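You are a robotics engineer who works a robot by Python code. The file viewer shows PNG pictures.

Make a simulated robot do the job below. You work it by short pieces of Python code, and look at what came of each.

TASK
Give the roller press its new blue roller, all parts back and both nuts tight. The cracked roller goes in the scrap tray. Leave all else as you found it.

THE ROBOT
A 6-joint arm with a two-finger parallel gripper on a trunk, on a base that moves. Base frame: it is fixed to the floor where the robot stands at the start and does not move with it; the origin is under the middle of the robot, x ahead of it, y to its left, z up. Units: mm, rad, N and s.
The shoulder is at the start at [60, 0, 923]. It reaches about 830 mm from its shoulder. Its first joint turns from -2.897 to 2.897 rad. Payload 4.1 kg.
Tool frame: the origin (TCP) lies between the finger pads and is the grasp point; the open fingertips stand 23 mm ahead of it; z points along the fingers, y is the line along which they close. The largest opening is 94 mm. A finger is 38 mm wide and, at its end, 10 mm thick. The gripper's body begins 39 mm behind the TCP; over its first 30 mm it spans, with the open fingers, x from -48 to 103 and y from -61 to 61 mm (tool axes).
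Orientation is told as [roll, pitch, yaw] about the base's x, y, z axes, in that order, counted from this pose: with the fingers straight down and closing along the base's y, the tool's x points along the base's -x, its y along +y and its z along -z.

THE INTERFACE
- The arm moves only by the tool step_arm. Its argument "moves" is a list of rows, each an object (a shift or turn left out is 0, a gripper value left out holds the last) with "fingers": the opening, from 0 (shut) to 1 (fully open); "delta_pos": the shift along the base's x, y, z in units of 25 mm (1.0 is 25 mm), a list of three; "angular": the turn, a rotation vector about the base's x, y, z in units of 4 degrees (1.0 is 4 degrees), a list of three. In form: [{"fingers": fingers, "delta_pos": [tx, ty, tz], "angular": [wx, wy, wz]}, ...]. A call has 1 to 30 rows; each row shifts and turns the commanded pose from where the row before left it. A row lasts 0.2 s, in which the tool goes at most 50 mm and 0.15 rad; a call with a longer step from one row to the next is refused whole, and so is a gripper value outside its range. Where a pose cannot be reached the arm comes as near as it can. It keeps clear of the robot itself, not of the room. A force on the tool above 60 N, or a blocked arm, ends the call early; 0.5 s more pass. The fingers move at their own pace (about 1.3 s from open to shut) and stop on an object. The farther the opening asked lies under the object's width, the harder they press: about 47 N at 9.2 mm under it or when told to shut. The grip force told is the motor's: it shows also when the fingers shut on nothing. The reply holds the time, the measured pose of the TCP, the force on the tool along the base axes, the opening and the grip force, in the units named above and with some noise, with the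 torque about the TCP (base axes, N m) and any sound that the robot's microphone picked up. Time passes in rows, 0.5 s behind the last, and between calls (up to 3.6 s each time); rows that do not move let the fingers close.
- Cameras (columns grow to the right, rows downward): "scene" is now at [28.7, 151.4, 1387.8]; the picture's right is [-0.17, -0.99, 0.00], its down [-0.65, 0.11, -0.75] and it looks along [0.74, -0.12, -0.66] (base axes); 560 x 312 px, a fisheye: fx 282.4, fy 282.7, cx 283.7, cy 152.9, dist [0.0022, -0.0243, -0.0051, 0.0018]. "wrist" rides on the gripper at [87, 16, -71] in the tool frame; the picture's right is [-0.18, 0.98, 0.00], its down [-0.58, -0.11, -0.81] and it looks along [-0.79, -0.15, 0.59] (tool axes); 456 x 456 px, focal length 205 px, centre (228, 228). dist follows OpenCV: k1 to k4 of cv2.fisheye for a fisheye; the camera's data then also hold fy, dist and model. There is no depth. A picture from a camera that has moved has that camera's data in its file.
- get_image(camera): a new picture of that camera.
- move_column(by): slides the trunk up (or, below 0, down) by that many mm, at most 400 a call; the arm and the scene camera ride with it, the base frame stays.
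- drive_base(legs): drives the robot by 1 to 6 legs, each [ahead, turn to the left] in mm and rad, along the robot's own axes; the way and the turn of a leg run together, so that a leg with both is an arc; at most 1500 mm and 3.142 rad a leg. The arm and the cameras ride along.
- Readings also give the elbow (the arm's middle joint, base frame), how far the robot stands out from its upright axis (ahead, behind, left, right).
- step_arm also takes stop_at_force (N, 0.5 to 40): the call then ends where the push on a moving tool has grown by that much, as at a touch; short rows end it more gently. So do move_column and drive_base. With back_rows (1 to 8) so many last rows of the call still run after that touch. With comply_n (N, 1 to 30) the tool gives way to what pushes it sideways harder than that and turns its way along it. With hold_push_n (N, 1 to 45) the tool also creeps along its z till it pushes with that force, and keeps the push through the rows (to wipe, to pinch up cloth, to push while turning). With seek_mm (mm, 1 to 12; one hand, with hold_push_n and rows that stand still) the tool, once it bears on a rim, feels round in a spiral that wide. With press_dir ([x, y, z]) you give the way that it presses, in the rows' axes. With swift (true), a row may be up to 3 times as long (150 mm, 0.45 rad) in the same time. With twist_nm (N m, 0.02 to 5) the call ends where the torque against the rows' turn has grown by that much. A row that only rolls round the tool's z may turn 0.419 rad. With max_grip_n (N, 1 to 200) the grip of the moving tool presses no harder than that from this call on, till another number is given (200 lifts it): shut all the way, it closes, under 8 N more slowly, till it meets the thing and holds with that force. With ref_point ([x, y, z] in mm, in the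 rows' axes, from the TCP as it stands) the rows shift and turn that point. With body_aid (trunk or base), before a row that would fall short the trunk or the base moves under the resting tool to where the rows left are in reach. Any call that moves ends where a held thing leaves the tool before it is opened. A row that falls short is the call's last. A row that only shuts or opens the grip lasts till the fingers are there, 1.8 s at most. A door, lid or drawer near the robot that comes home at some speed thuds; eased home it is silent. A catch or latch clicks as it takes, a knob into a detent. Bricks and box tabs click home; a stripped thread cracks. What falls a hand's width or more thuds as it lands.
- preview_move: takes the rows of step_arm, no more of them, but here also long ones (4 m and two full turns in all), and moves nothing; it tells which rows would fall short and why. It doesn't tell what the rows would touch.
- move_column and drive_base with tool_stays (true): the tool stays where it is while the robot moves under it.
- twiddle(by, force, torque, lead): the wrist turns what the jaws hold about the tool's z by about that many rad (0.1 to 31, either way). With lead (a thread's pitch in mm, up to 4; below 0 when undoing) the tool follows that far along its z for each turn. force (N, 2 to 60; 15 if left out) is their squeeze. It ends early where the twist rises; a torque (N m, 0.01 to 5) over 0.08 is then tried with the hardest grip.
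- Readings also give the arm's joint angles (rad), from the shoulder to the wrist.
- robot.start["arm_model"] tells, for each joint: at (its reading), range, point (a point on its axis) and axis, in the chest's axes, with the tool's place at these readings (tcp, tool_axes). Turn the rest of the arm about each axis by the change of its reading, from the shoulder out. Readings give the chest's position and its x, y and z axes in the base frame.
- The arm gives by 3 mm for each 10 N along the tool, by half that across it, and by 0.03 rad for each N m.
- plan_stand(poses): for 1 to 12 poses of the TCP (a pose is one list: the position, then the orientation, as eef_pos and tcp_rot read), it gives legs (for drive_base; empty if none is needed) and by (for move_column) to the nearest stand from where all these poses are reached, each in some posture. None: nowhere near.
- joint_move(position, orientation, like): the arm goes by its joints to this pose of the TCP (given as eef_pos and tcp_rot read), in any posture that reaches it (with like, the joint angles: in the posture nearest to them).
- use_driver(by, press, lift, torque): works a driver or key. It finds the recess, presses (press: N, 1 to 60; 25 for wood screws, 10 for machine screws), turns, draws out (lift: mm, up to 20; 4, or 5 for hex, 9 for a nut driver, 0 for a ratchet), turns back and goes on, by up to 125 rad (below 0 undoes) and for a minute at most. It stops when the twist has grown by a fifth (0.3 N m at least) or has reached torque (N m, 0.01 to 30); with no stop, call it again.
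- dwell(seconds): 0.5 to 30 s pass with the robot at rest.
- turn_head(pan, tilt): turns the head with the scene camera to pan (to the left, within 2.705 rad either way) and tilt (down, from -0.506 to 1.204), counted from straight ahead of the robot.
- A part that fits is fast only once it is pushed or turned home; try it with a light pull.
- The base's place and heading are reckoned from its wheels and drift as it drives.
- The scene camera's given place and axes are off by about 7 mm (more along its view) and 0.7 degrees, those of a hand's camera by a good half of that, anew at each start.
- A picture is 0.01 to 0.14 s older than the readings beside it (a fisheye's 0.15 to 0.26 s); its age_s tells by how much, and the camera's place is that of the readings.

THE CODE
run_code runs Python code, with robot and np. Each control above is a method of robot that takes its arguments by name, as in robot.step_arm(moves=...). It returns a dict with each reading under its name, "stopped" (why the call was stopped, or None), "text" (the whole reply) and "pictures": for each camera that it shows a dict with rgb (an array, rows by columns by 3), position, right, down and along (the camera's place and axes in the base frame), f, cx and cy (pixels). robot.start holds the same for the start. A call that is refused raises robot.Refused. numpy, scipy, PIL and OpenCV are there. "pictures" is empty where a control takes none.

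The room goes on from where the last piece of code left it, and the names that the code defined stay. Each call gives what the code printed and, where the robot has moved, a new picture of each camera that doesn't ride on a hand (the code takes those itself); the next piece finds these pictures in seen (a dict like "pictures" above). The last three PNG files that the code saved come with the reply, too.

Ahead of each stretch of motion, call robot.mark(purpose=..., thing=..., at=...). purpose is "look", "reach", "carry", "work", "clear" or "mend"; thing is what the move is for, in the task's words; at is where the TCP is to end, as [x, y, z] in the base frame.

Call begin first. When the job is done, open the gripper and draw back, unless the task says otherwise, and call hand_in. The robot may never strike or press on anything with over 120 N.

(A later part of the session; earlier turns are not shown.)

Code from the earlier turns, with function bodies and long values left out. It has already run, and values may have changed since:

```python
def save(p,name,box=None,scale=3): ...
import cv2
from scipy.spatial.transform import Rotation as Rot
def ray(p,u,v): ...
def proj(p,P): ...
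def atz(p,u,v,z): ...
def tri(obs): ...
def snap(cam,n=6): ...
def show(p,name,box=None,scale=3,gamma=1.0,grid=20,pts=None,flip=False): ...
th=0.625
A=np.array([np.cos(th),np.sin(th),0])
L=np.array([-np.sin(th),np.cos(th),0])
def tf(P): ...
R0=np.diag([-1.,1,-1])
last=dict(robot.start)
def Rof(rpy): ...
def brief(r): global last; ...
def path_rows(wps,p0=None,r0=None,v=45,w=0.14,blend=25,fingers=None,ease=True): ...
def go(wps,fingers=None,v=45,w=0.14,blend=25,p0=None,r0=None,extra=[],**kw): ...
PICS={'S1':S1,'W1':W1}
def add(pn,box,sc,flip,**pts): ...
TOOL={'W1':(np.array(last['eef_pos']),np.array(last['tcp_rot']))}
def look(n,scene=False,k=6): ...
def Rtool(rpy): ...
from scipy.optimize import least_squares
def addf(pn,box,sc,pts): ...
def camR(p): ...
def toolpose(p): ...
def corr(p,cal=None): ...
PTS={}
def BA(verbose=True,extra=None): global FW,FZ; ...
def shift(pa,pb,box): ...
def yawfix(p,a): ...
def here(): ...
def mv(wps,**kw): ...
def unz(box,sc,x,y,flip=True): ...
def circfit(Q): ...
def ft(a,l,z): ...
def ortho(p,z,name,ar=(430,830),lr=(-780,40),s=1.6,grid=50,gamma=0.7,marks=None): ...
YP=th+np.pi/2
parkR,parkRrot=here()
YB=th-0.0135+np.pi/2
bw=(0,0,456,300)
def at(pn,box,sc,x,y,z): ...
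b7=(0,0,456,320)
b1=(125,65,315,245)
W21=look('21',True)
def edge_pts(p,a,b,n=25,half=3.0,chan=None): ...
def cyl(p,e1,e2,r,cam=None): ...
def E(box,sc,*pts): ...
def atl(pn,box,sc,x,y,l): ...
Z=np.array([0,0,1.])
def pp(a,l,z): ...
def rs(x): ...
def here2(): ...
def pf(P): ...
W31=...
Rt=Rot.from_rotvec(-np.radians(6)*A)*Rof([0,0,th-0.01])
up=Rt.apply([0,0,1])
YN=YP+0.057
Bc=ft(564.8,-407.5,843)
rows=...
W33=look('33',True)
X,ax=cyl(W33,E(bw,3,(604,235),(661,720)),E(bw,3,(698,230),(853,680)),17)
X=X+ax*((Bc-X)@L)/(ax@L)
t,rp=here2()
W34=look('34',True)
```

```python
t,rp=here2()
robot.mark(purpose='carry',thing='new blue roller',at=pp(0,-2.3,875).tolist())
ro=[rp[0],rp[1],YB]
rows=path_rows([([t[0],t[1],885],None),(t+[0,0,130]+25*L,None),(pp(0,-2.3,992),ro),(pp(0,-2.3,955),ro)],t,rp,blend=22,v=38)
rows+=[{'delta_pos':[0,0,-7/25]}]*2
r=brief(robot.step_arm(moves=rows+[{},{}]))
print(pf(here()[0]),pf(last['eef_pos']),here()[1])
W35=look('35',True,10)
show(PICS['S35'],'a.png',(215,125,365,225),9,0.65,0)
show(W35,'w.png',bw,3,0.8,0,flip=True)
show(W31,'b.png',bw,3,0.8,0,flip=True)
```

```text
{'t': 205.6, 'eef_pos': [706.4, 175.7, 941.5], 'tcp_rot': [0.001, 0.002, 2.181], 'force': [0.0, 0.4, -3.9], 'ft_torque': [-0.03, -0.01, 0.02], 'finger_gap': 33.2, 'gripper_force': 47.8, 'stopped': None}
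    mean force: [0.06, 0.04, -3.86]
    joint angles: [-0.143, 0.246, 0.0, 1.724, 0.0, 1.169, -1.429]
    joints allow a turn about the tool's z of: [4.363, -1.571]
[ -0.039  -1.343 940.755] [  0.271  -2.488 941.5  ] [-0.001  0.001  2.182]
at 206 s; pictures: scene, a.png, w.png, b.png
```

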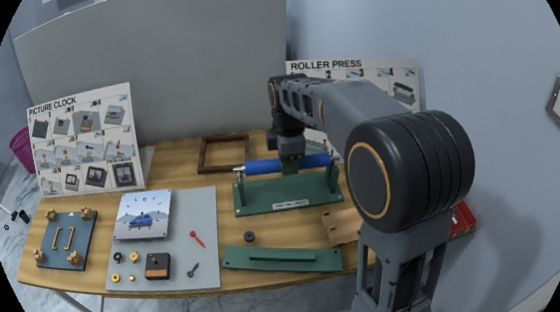

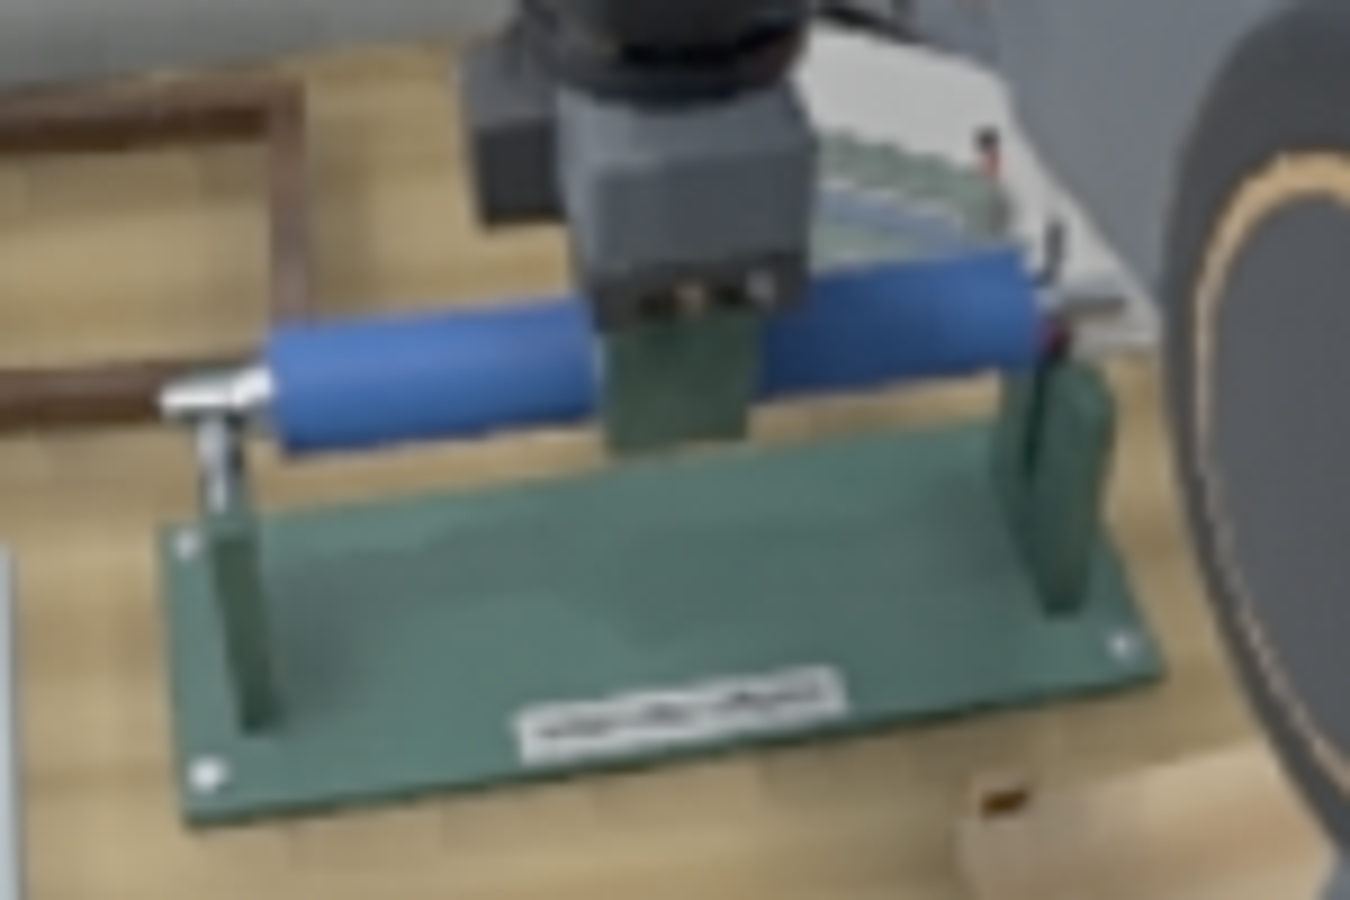

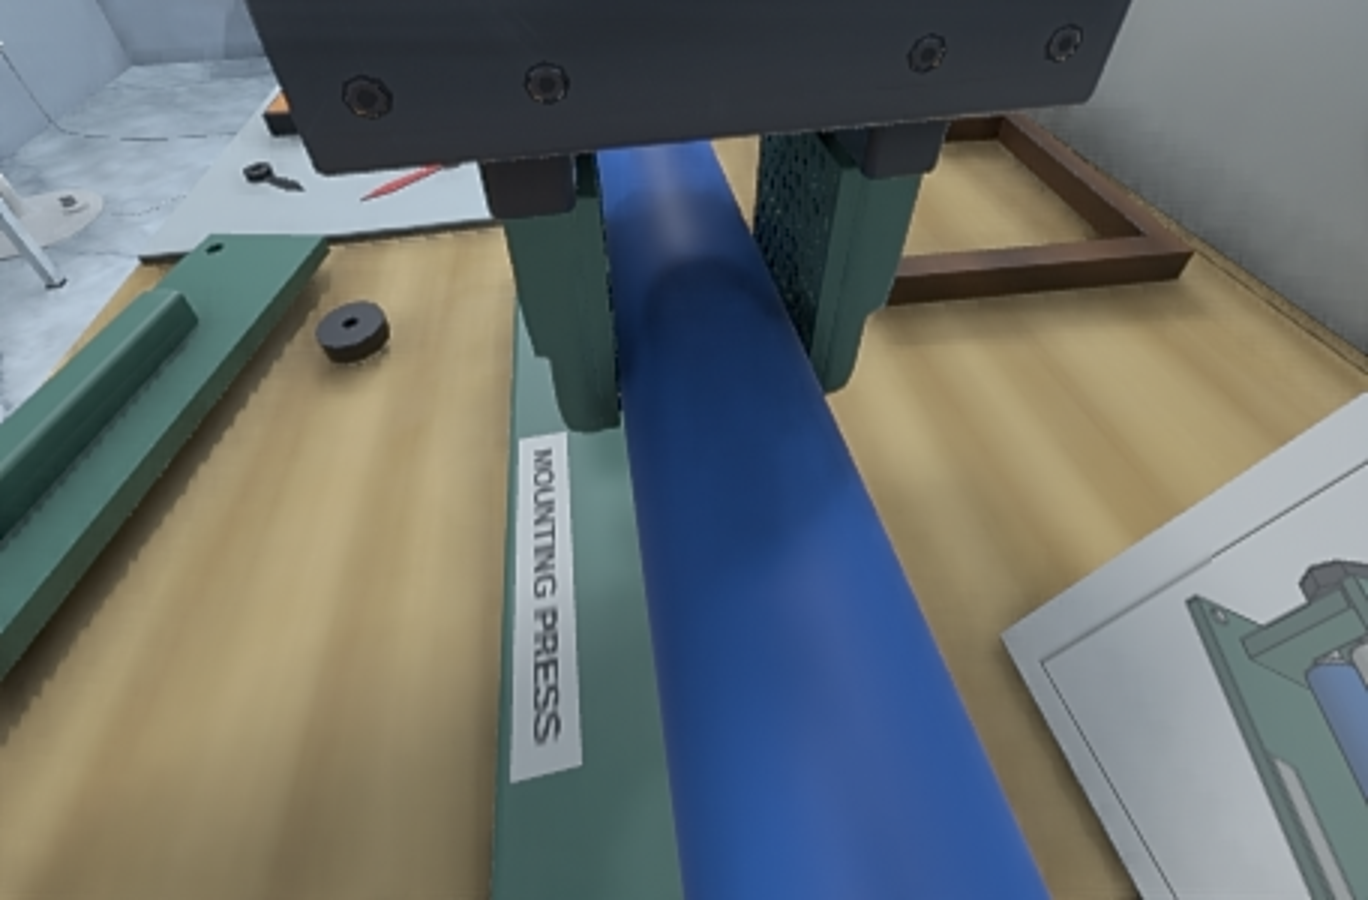

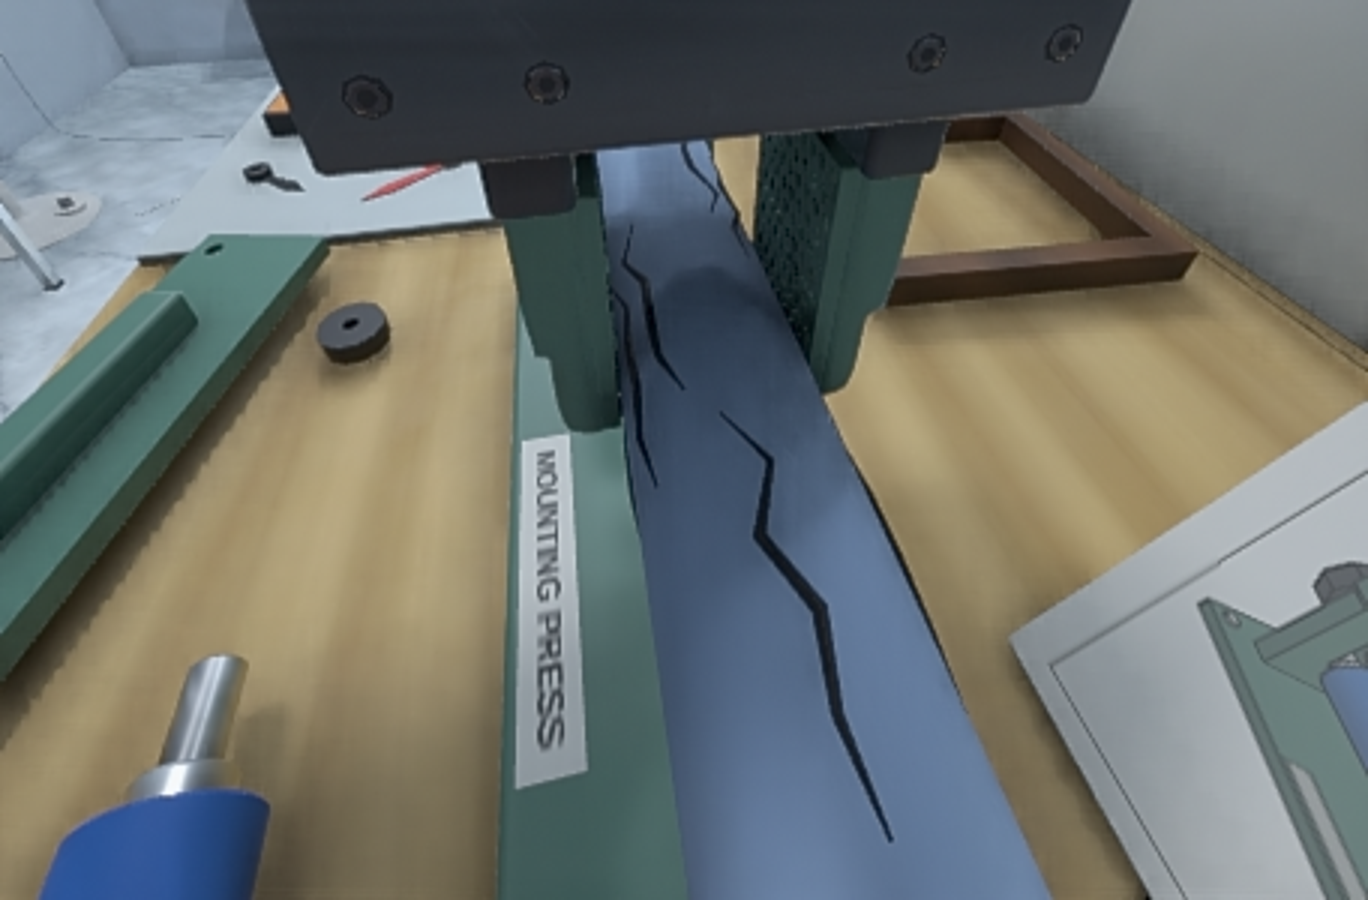

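```python
nsheet=-A*np.cos(.48)+Z*np.sin(.48)
LM0={'l1':(518,785,827.5,Z,9),'l2':(585,768,827.5,Z,9),'l3':(543,475,827.5,Z,9),'l4':(548,590,827.5,Z,11),'l5':(550,690,827.5,Z,11),
 's1':(1025,645,822,nsheet,11),'s2':(1060,664,828,nsheet,10),'s3':(1215,615,865,nsheet,11),'fr':(1175,260,831,Z,11),'fr2':(1120,232,826,Z,10),
 'bh':(262,176,827,Z,9),'rh':(385,192,824,Z,6),'nut':(352,330,831,Z,14),'f1':(66,204,20,Z,9),'f2':(45,275,20,Z,9)}
LM={}
for n,(x,y,z,nr,h) in LM0.items():
    uv=np.array(unz(bw,3,x,y));LM[n]=dict(uv=uv,X=atz(corr(W31),*uv,z),n=nr,h=h)
def gray(p): return np.asarray(p['rgb'],np.float32).mean(2)
def posecam(pn,d=None):
    q=dict(corr(PICS[pn]));d=DP.get(pn,np.zeros(6)) if d is None else d
    t,_=toolpose(PICS[pn]);R=Rot.from_rotvec(d[3:]).as_matrix()
    q['position']=t+d[:3]+R@(q['position']-t)
    for k in('right','down','along'): q[k]=R@q[k]
    return q
DP={};TR={}
def track(pn):
    q=posecam(pn);ref=posecam('W31');g=gray(PICS[pn]);g0=gray(W31);out={}
    for n,m in LM.items():
        c=proj(q,m['X']);h=m['h']
        if not(h+2<c[0]<454-h and h+2<c[1]<290): continue
        x0,y0=int(c[0])-h,int(c[1])-h
        U,V=np.meshgrid(np.arange(x0,x0+2*h+1)+.5,np.arange(y0,y0+2*h+1)+.5)
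        D=((U-228)/205)[...,None]*q['right']+((V-228)/205)[...,None]*q['down']+q['along']
        P=q['position']+D*(((m['X']-q['position'])@m['n'])/(D@m['n']))[...,None]
        uv=(proj(ref,P.reshape(-1,3))-proj(ref,m['X'])+m['uv']).reshape(*U.shape,2).astype(np.float32)-.5
        T=cv2.remap(g0,uv[...,0],uv[...,1],cv2.INTER_CUBIC)
        s=7;xa,ya=max(x0-s,0),max(y0-s,0)
        mt=cv2.matchTemplate(g[ya:y0+2*h+1+s,xa:x0+2*h+1+s],T,cv2.TM_CCOEFF_NORMED);_,mx,_,loc=cv2.minMaxLoc(mt)
        if mx<0.75: continue
        Wm=np.array([[1,0,xa+loc[0]],[0,1,ya+loc[1]]],np.float32)
        try: cc,Wm=cv2.findTransformECC(T,g,Wm,cv2.MOTION_TRANSLATION,(3,100,1e-6),None,3)
        except cv2.error: continue
        if cc>0.9: out[n]=c+Wm[:,2]-[x0,y0]
    TR[pn]=out
def sfm(pns):
    ln=list(LM)
    def res(x):
        X=dict(zip(ln,x[6*len(pns):].reshape(-1,3)));r=[]
        for i,pn in enumerate(pns):
            d=x[6*i:6*i+6];q=posecam(pn,d);ks=list(TR[pn])
            r+=[np.ravel(proj(q,[X[k] for k in ks])-[TR[pn][k] for k in ks])/0.15,d[:3]/1.0,d[3:]/0.003]
        r+=[[(X[k][2]-LM0[k][2])/(1 if k[0]=='l' else 15)] for k in ln]
        return np.concatenate(r)
    x0=np.concatenate([DP.get(p,np.zeros(6)) for p in pns]+[LM[k]['X'] for k in ln])
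    s=least_squares(res,x0,loss='soft_l1',f_scale=1.5,x_scale='jac',max_nfev=40)
    for i,pn in enumerate(pns): DP[pn]=s.x[6*i:6*i+6]
    for k,X in zip(ln,s.x[6*len(pns):].reshape(-1,3)): LM[k]['X']=X
    print('cost',s.cost)
def vpose(pn):
    t,R=toolpose(PICS[pn]);d=DP[pn]
    return t+d[:3],(Rot.from_rotvec(d[3:])*Rot.from_matrix(R@R0)).as_euler('xyz')
def rep(pn):
    t,rp=vpose(pn);ks=list(TR[pn]);e=proj(posecam(pn),[LM[k]['X'] for k in ks])-[TR[pn][k] for k in ks]
    print(pn,'vis',pf(t).round(2),(rp*1000).round(1),'read',pf(toolpose(PICS[pn])[0]).round(1),pf(TOOL[pn][0]).round(1),len(ks),np.median(np.linalg.norm(e,axis=1)).round(2))
def locate(pn):
    for _ in range(2):
        track(pn);ks=list(TR[pn])
        f=lambda d:np.concatenate([np.ravel(proj(posecam(pn,d),[LM[k]['X'] for k in ks])-[TR[pn][k] for k in ks])/0.15,d[:3]/1.5,d[3:]/0.004])
        DP[pn]=least_squares(f,np.zeros(6),loss='soft_l1',f_scale=1.5,x_scale='jac').x
    rep(pn);return vpose(pn)
pns=['W16','W17','W18','W23','W24','W25','W29','W30','W31','W35']
for it in range(3):
    for pn in pns: track(pn)
    sfm(pns)
for pn in pns: rep(pn)
```

```text
cost 303.55051214080214
cost 126.10669446194181
cost 125.1914629424748
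W16 vis [  1.71   1.73 964.64] [  -7.1   -4.6 2185. ] read [  0.9   2.  963.8] [  2.4   1.  963.1] 14 0.07
W17 vis [  1.07  -1.07 946.87] [  -3.8    5.2 2185.3] read [  1.7  -0.9 947.3] [  0.8  -0.8 945.9] 14 0.08
W18 vis [  0.76  -1.7  993.19] [  -5.8    3.9 2185.8] read [  0.4  -1.6 992.2] [  1.5  -3.3 992.8] 9 0.16
W23 vis [  0.31   0.3  941.46] [  -1.7   -2.  2177.1] read [  0.8   0.7 941.8] [  0.9  -2.2 941.8] 15 0.07
W24 vis [  0.2   -0.19 906.61] [  -1.7   -0.4 2185. ] read [  0.1  -0.8 908.1] [  0.5  -0.7 907.4] 13 0.1
W25 vis [  0.61   0.09 937.11] [  -2.1   -1.  2185.1] read [  0.7   0.6 937.2] [  1.4  -0.6 937.2] 14 0.07
W29 vis [ -1.16   1.15 921.92] [   4.7    4.3 2181. ] read [ -1.2   2.8 922.2] [ -1.3  -0.7 921.8] 13 0.06
W30 vis [ -0.02   0.33 874.58] [  -1.6    0.2 2180.7] read [ -0.2  -0.4 875.4] [ -0.1  -1.6 874.6] 8 0.08
W31 vis [ -0.85   0.54 940.16] [  -2.8   -2.1 2180.9] read [  0.1  -0.4 940.1] [ -0.6  -0.8 940.1] 15 0.06
W35 vis [  0.5   -0.69 941.22] [  -1.2   -0.2 2182.6] read [ -0.   -1.3 940.8] [  0.3  -2.5 941.5] 15 0.1
at 206 s; pictures: none, as the robot has not moved
```

```python
rows=[{'delta_pos':[0,0,-4/25]}]*6+[{'delta_pos':[0,0,-5/25]}]*7+[{'delta_pos':[0,0,-2.5/25]}]*6
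r=brief(robot.step_arm(moves=rows,stop_at_force=8))
W36=look('36',True,8);locate('W36')
show(PICS['S36'],'a.png',(215,125,365,225),9,0.65,0)
show(W36,'w.png',bw,3,0.8,0,flip=True)
```

```text
{'t': 210.1, 'eef_pos': [706.1, 176.8, 873.9], 'tcp_rot': [-0.004, 0.004, 2.183], 'force': [-1.7, -0.5, -1.5], 'ft_torque': [0.24, 0.22, 0.11], 'finger_gap': 33.2, 'gripper_force': 46.7, 'stopped': "stopped in row 19: the force on the tool changed by as much as was asked; the commanded pose now lies on the row's line, as far along as the tool got"}
    joint angles: [-0.147, 0.328, 0.0, 1.829, -0.009, 0.983, -1.424]
    joints allow a turn about the tool's z of: [4.363, -1.571]
    stopped in row 19: the force on the tool changed by as much as was asked; the commanded pose now lies on the row's line, as far along as the tool got
W36 vis [  0.42  -0.4  872.57] [  -1.6    8.9 2183.7] read [ -0.5  -1.  872.8] [  0.7  -1.4 873.9] 8 0.12
at 210 s; pictures: scene, a.png, w.png
```

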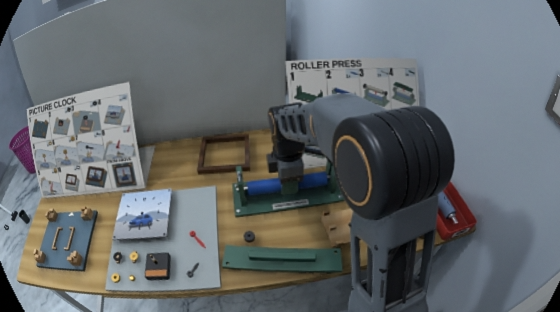

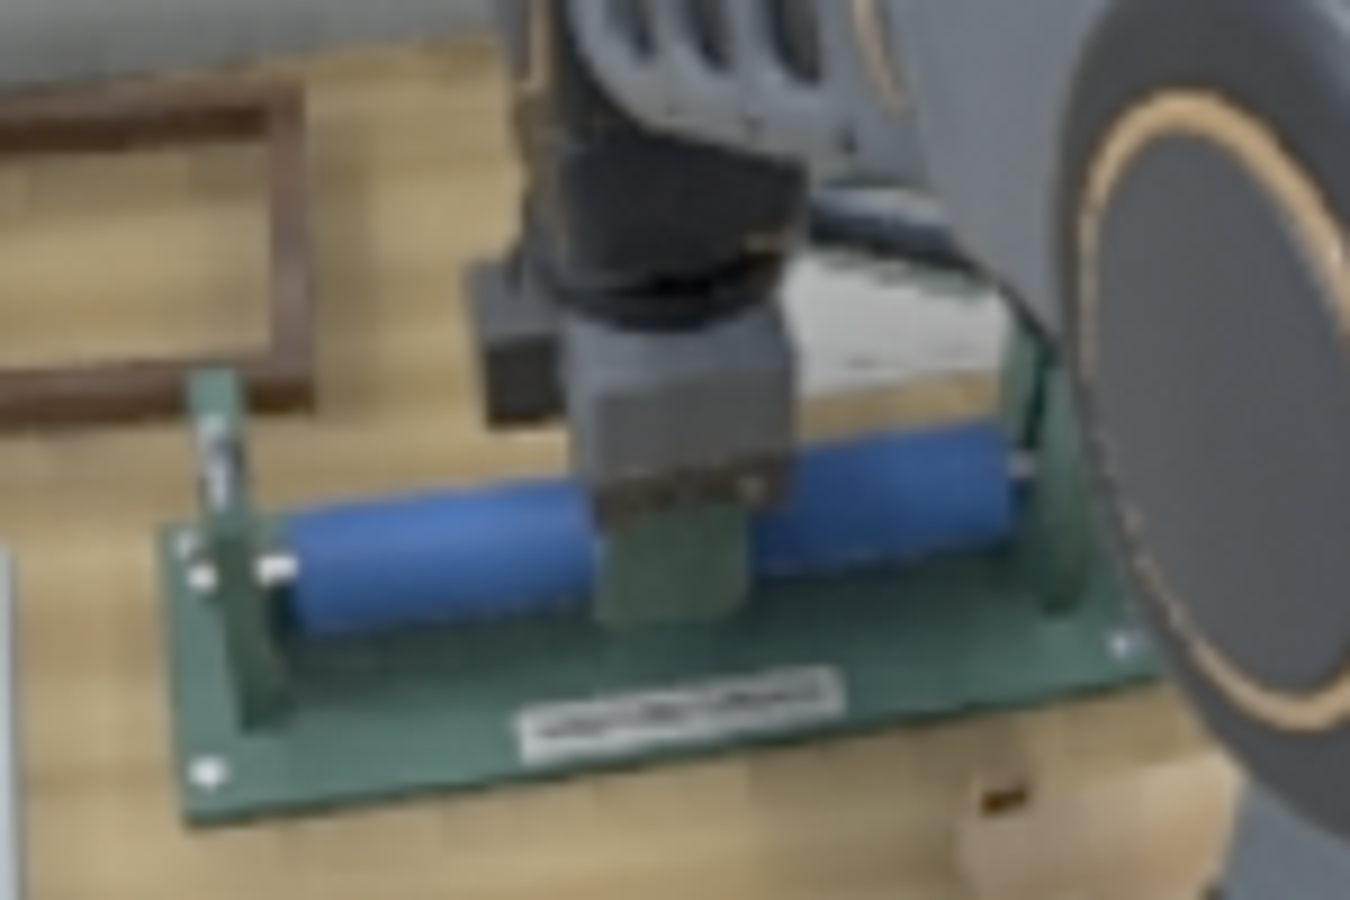

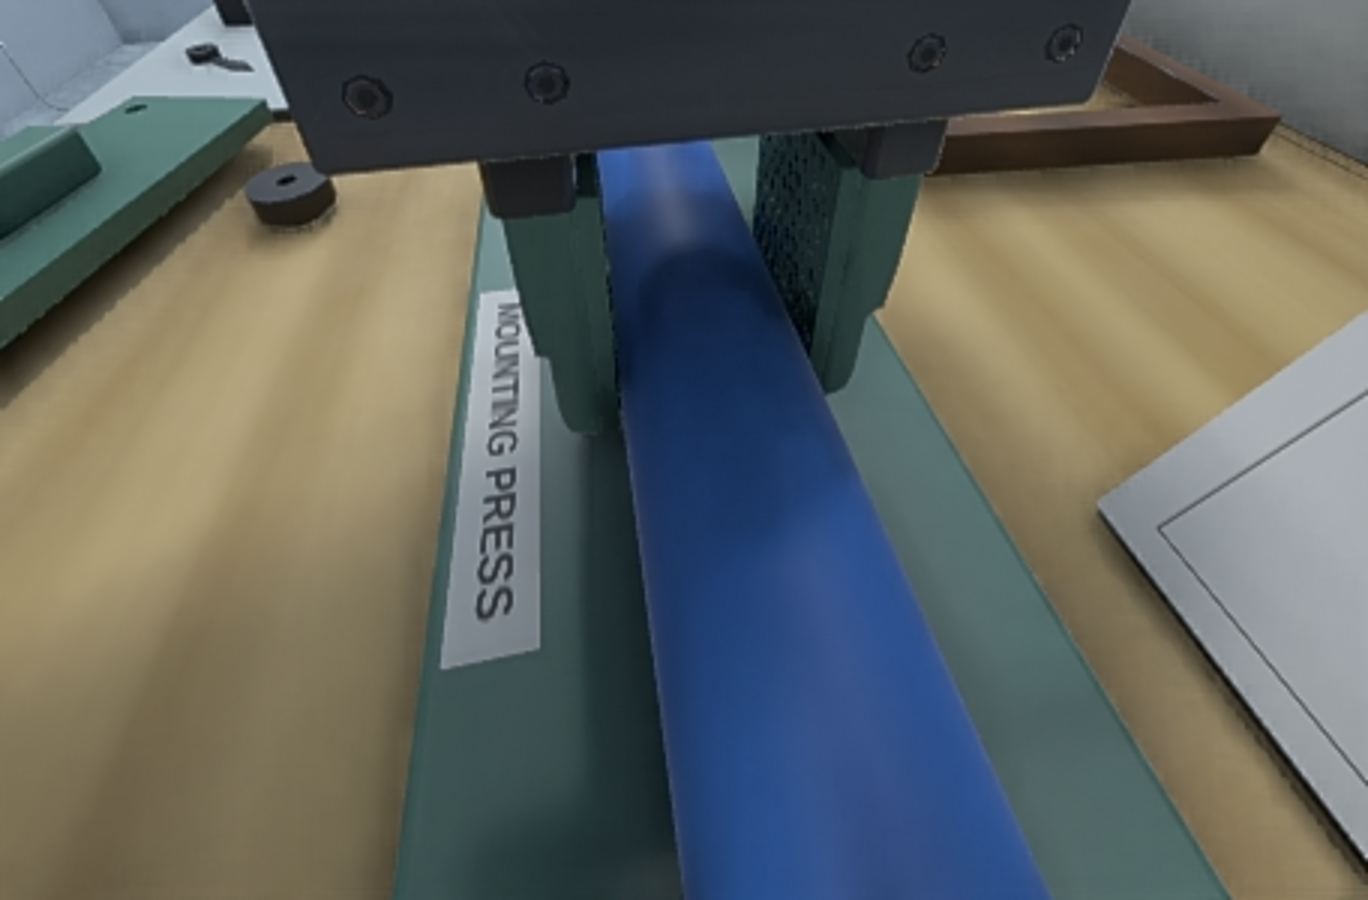

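```python
robot.mark(purpose='clear',thing='new blue roller',at=pp(0,0,995).tolist())
r=brief(robot.step_arm(moves=[{'fingers':0.49}]))
t,rp=here2()
Gc=ft(600.8,-568.7,841)
rows=path_rows([([t[0],t[1],1000],[0,0,YB]),(ft(603,-560,985),[0,0,th+0.2]),([Gc[0],Gc[1],935],[0,0,th]),([Gc[0],Gc[1],902],None)],t,rp,blend=25)
robot.mark(purpose='reach',thing='grey roller',at=[float(Gc[0]),float(Gc[1]),855])
r=brief(robot.step_arm(moves=rows+[{},{}]))
print(tf(here()[0]),tf(last['eef_pos']),here()[1])
W37=look('37',True)
show(W37,'w.png',bw,3,0.7,0,flip=True)
show(PICS['S37'],'b.png',(225,140,350,220),11,0.65,0)
print(shift(PICS['S26'],PICS['S37'],(233,186,241,194)),shift(PICS['S26'],PICS['S37'],(270,198,312,212)))
```

```text
{'t': 210.8, 'eef_pos': [706.1, 176.9, 873.9], 'tcp_rot': [-0.004, 0.004, 2.183], 'force': [-0.4, -0.1, 0.0], 'ft_torque': [-0.02, -0.02, 0.03], 'finger_gap': 46.2, 'gripper_force': 0.0, 'stopped': None}
    mean force: [-0.04, -0.28, -0.64]
    joint angles: [-0.147, 0.328, 0.0, 1.827, -0.009, 0.983, -1.424]
    joints allow a turn about the tool's z of: [4.363, -1.571]
{'t': 214.7, 'eef_pos': [819.2, -111.1, 901.1], 'tcp_rot': [0.004, -0.001, 0.623], 'force': [-0.1, 0.9, -0.4], 'ft_torque': [0.02, 0.03, 0.01], 'finger_gap': 46.2, 'gripper_force': 0.1, 'stopped': None}
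    mean force: [0.09, 0.05, -0.31]
    joint angles: [0.586, 0.279, 0.0, 1.806, 0.005, 1.056, -0.602]
    joints allow a turn about the tool's z of: [3.491, -2.269]
[ 599.055 -568.201  901.058] [ 599.337 -569.41   901.1  ] [0.002 0.    0.624]
(array([-0.09, -0.34]), 0.954) (array([ 0.05, -0.04]), 0.994)
at 215 s; pictures: scene, w.png, b.png
```

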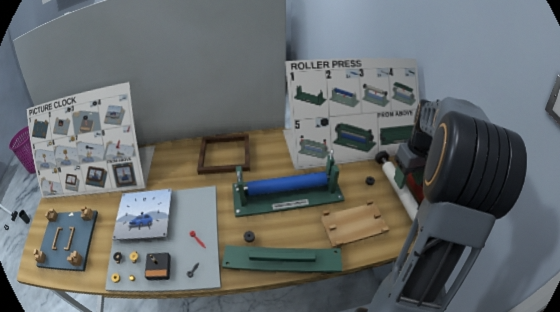

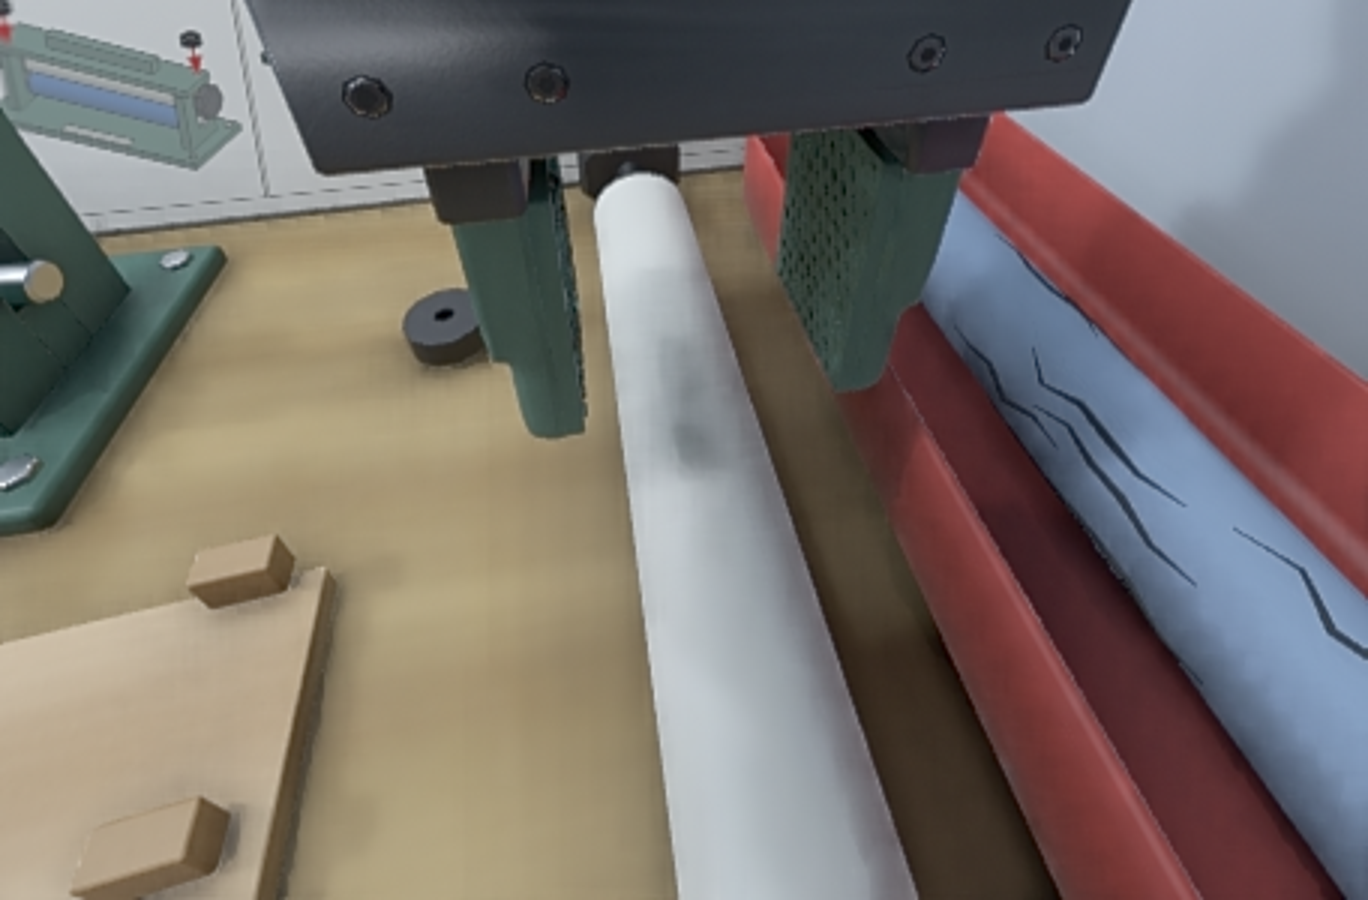

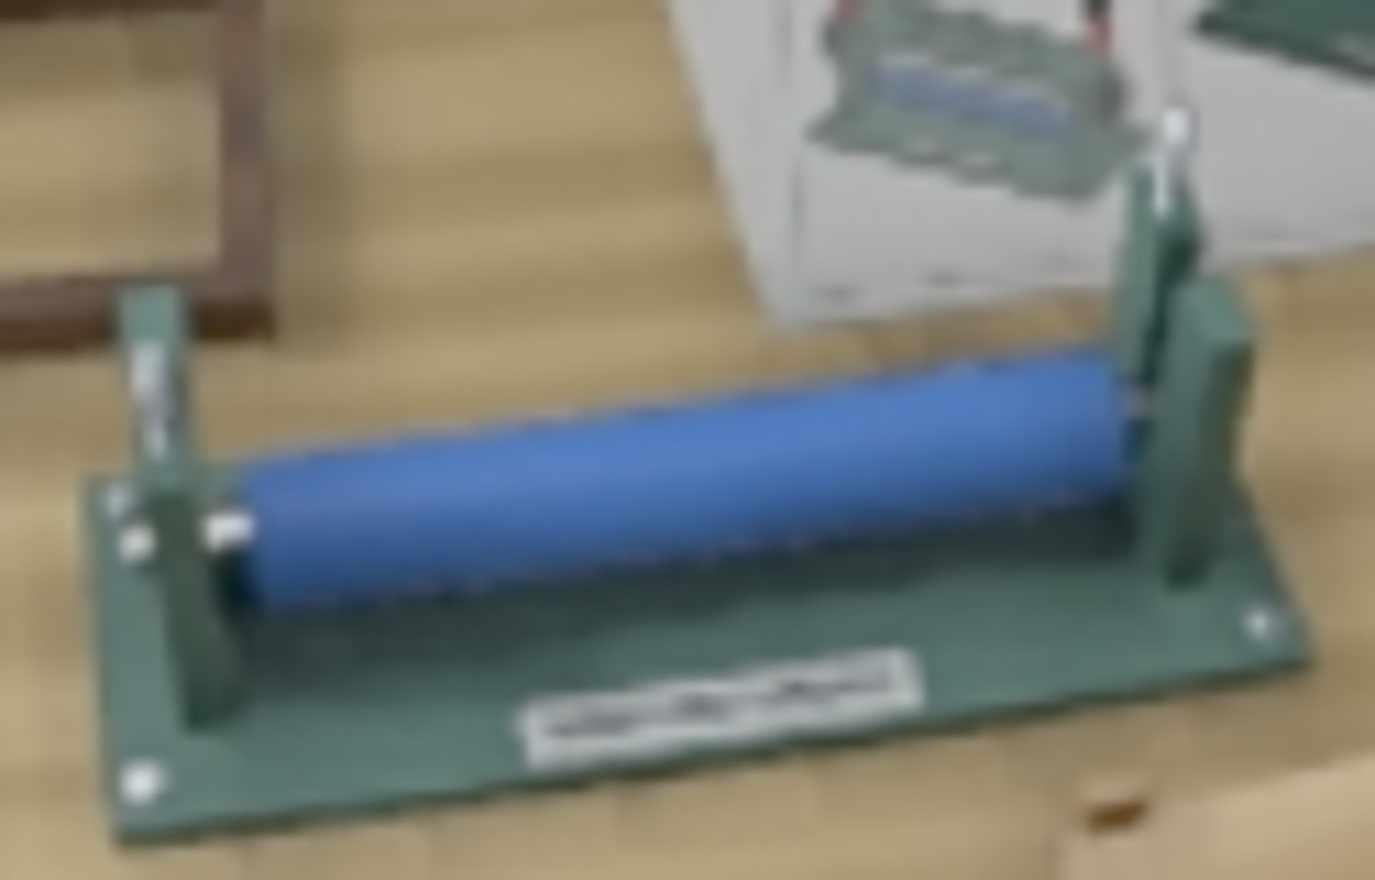

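```python
X,ax=cyl(W37,E(bw,3,(597,230),(678,890)),E(bw,3,(694,225),(915,890)),17)
X=X+ax*((Gc-X)@A)/(ax@A);print('grey',tf(X),tf(ax))
add('W37',bw,3,True,nutRp=(444,315));print('nutR',at('W37',bw,3,444,315,833.3),tf(parkR))
t,rp=here2()
tg=ft(600.5,(X@L-568.7)/2,855.5)
r=go([(tg,[0,0,th])],p0=t,r0=rp,v=18,extra=[{'fingers':0.0},{},{},{}])
print(tf(here()[0]),tf(last['eef_pos']),here()[1])
W38=look('38',True)
show(W38,'w.png',bw,3,0.8,0,flip=True)
```

```text
grey [ 600.8   -567.682  841.171] [ 1.     0.002 -0.002]
nutR [ 665.371 -498.854  833.3  ] [ 665.976 -498.514  845.778]
{'t': 217.5, 'eef_pos': [822.0, -109.2, 856.4], 'tcp_rot': [-0.004, 0.0, 0.625], 'force': [-0.7, 0.2, -0.1], 'ft_torque': [-0.02, -0.01, 0.01], 'finger_gap': 33.5, 'gripper_force': 46.6, 'stopped': None}
    mean force: [0.09, 0.67, 0.4]
    joint angles: [0.579, 0.349, 0.0, 1.861, -0.005, 0.929, -0.59]
    joints allow a turn about the tool's z of: [3.491, -2.269]
[ 602.186 -569.303  855.107] [ 602.719 -569.507  856.4  ] [-0.007 -0.001  0.623]
at 218 s; pictures: scene, w.png
```

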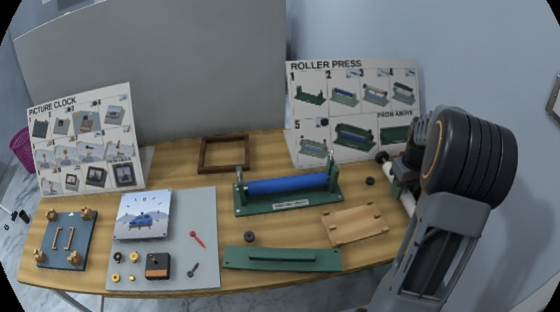

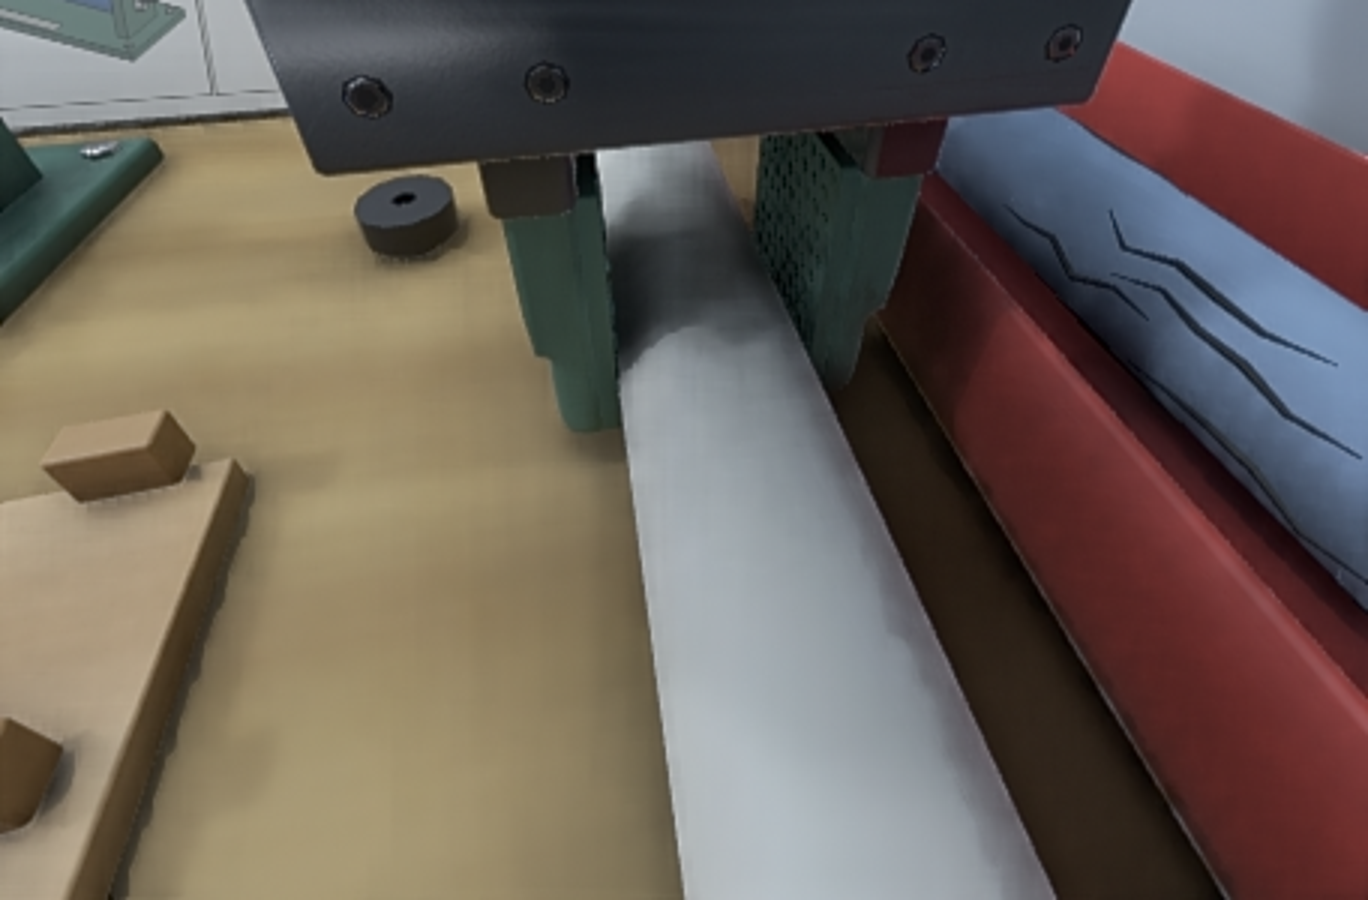

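```python
t,rp=here2()
robot.mark(purpose='carry',thing='grey roller',at=pp(0.3,1,908).tolist())
rows=path_rows([([t[0],t[1],900],None),(ft(598,-555,1005),[0,0,th+0.15]),(ft(610,-430,1008),[0,0,th+0.85]),(pp(0,0.8,1005),[0,0,YB]),(pp(0,0.8,965),None)],t,rp,blend=20,v=38)
rows+=[{'delta_pos':[0,0,-9/25]}]*3
r=brief(robot.step_arm(moves=rows+[{},{}]))
W39=look('39',True,10);locate('W39');rep('W25')
show(PICS['S39'],'a.png',(215,125,365,225),9,0.65,0)
def endx(p,v0,v1,u0,u1):
    g=gray(p)[v0:v1,u0:u1].mean(0);d=np.abs(np.diff(g));k=d.argmax();s=slice(max(k-2,0),k+3);return u0+1+(d[s]*np.arange(len(d))[s]).sum()/d[s].sum()
for s in('S25','S39'): print(s,endx(PICS[s],174,179,222,231),endx(PICS[s],174,179,230,237),endx(PICS[s],163,167,241,249))
```

```text
{'t': 222.0, 'eef_pos': [705.5, 178.8, 938.0], 'tcp_rot': [0.005, -0.003, 2.186], 'force': [0.2, -0.1, -4.6], 'ft_torque': [-0.05, 0.02, 0.01], 'finger_gap': 33.5, 'gripper_force': 46.7, 'stopped': None}
    mean force: [0.17, 0.05, -4.48]
    joint angles: [-0.148, 0.251, 0.0, 1.73, 0.002, 1.164, -1.428]
    joints allow a turn about the tool's z of: [4.363, -1.571]
W39 vis [ -0.07   1.93 937.67] [   3.    -1.4 2185.2] read [ -0.6   1.5 937.7] [  1.3   0.6 938. ] 15 0.09
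W25 vis [  0.61   0.09 937.11] [  -2.1   -1.  2185.1] read [  0.7   0.6 937.2] [  1.4  -0.6 937.2] 14 0.07
S25 226.02860848369218 233.63417659876382 244.22669918633207
S39 226.15317146809656 233.82013792955914 244.3336851982439
at 222 s; pictures: scene, a.png
```

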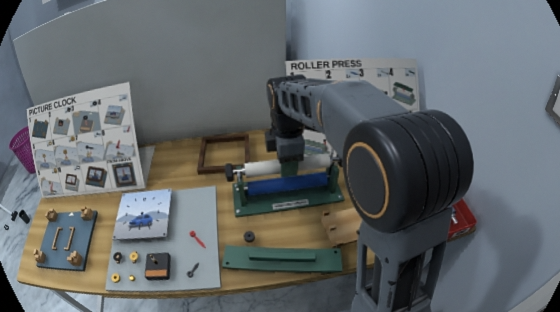

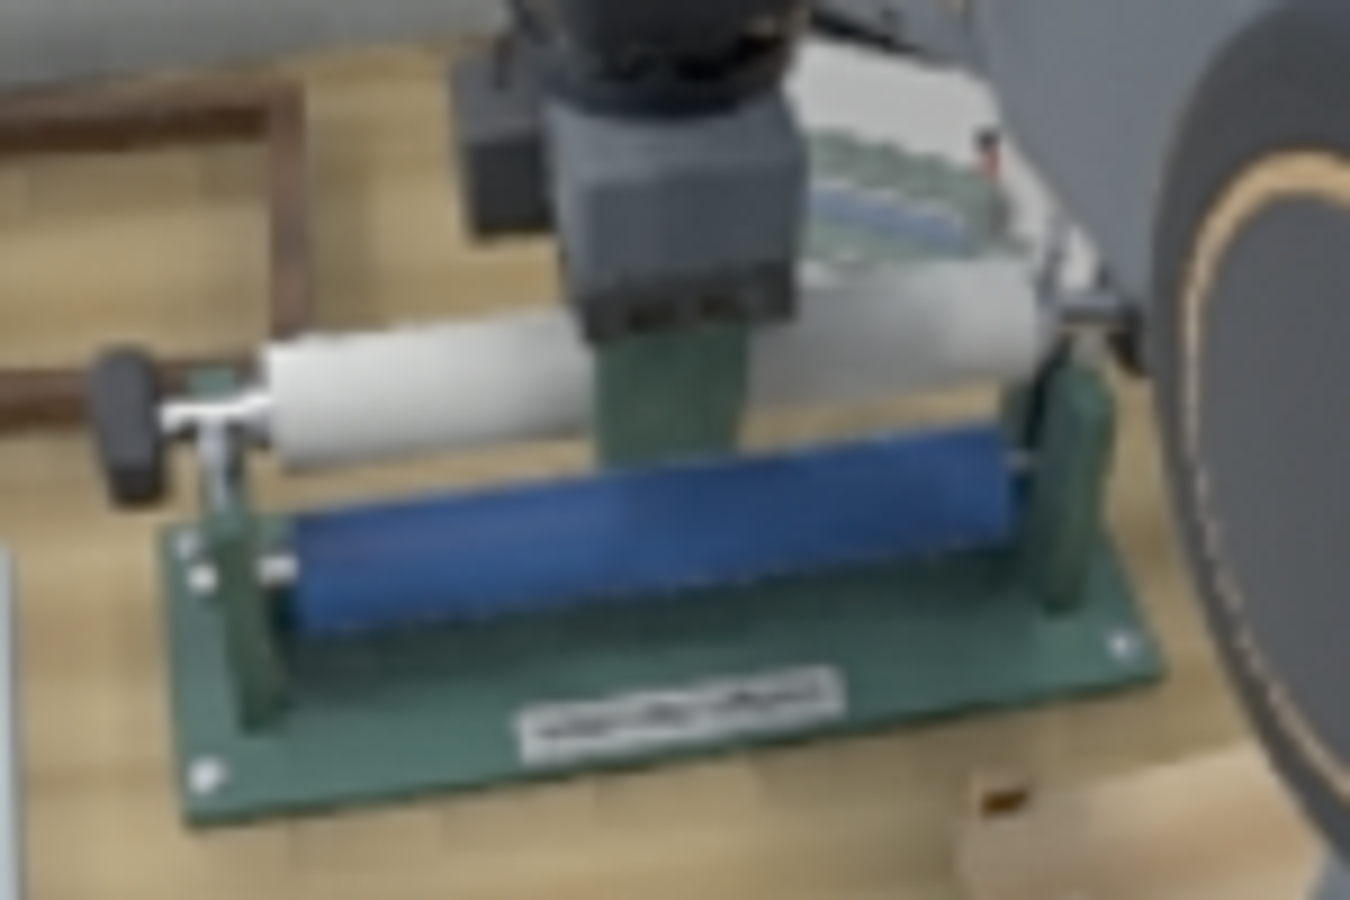

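```python
rows=[{'delta_pos':[0,0,-4/25]}]*6+[{'delta_pos':[0,0,-2.5/25]}]*7
r=brief(robot.step_arm(moves=rows,stop_at_force=8))
W40=look('40',True,8);locate('W40');rep('W24')
show(PICS['S40'],'a.png',(215,125,365,225),9,0.65,0)
```

```text
{'t': 224.9, 'eef_pos': [704.1, 179.7, 907.4], 'tcp_rot': [0.005, -0.001, 2.186], 'force': [0.4, -0.3, -0.9], 'ft_torque': [-0.19, -0.21, -0.03], 'finger_gap': 33.5, 'gripper_force': 46.9, 'stopped': "stopped in row 12: the force on the tool changed by as much as was asked; the commanded pose now lies on the row's line, as far along as the tool got"}
    joint angles: [-0.15, 0.286, 0.0, 1.777, 0.002, 1.082, -1.426]
    joints allow a turn about the tool's z of: [4.363, -1.571]
    stopped in row 12: the force on the tool changed by as much as was asked; the commanded pose now lies on the row's line, as far along as the tool got
W40 vis [  0.32   3.03 907.04] [   3.7    1.1 2185.2] read [  0.    3.3 908.7] [  0.7   2.1 907.4] 13 0.06
W24 vis [  0.2   -0.19 906.61] [  -1.7   -0.4 2185. ] read [  0.1  -0.8 908.1] [  0.5  -0.7 907.4] 13 0.1
at 225 s; pictures: scene, a.png
```

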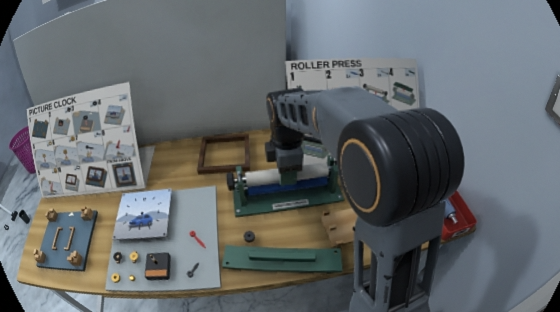

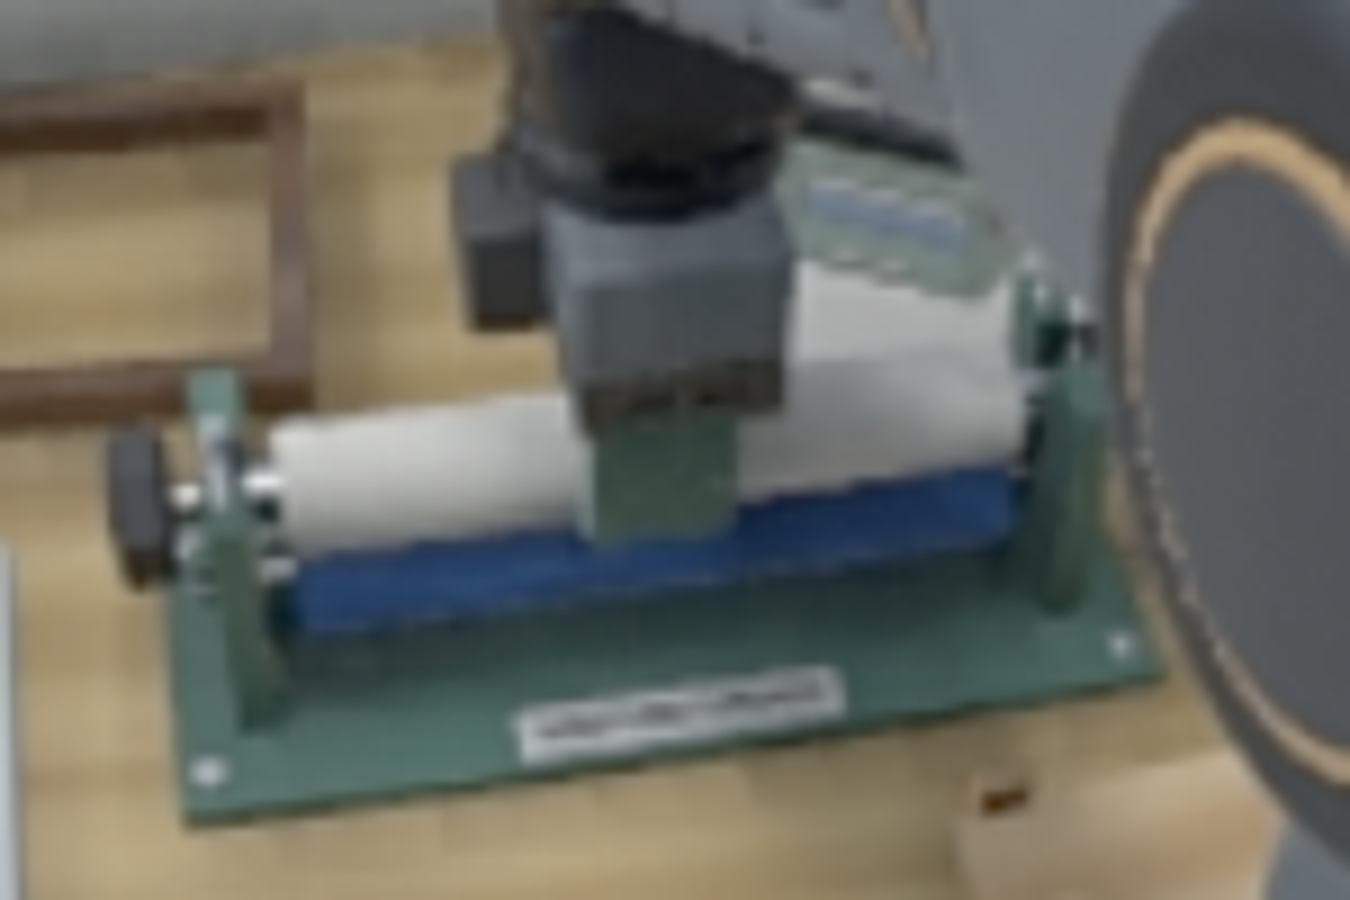

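```python
robot.mark(purpose='clear',thing='grey roller',at=pp(0,2,965).tolist())
r=brief(robot.step_arm(moves=[{'fingers':0.48}]))
t,rp=here2()
bp=np.array([519.9,103.7,866.3])
rows=path_rows([([t[0],t[1],972],None),([bp[0],bp[1],955],[0.003,0.005,1.970]),([bp[0],bp[1],890],None)],t,rp,blend=25,v=40)
for rw in rows[3:]: rw['fingers']=0.33
rows+=[{'delta_pos':[0,0,-dz/25]} for dz in(10,8,5)]
robot.mark(purpose='reach',thing='bridge',at=bp.tolist())
r=brief(robot.step_arm(moves=rows+[{}]))
print(here())
W41=look('41',True)
show(W41,'w.png',bw,3,0.65,0,flip=True)
print('rib',shift(W21,W41,(160,40,220,100)))
show(PICS['S41'],'b.png',(220,140,355,205),10,0.6,0)
```

```text
{'t': 225.8, 'eef_pos': [703.7, 178.6, 907.5], 'tcp_rot': [0.005, -0.001, 2.186], 'force': [-0.6, 0.5, 0.2], 'ft_torque': [-0.01, 0.0, 0.01], 'finger_gap': 45.4, 'gripper_force': 0.0, 'stopped': None}
    mean force: [0.07, 0.1, -0.53]
    joint angles: [-0.148, 0.286, 0.0, 1.777, 0.002, 1.082, -1.428]
    joints allow a turn about the tool's z of: [4.363, -1.571]
{'t': 228.9, 'eef_pos': [520.1, 100.8, 866.8], 'tcp_rot': [0.002, -0.001, 1.973], 'force': [-0.2, 0.7, 0.8], 'ft_torque': [0.0, 0.02, -0.02], 'finger_gap': 31.6, 'gripper_force': 0.1, 'stopped': None}
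    joint angles: [-0.431, -0.176, 0.0, 2.459, 0.0, 0.86, -0.934]
    joints allow a turn about the tool's z of: [3.84, -2.094]
(array([518.572, 102.456, 866.344]), array([0.   , 0.001, 1.975]))
rib (array([-2.18,  3.31]), 0.995)
at 229 s; pictures: scene, w.png, b.png
```

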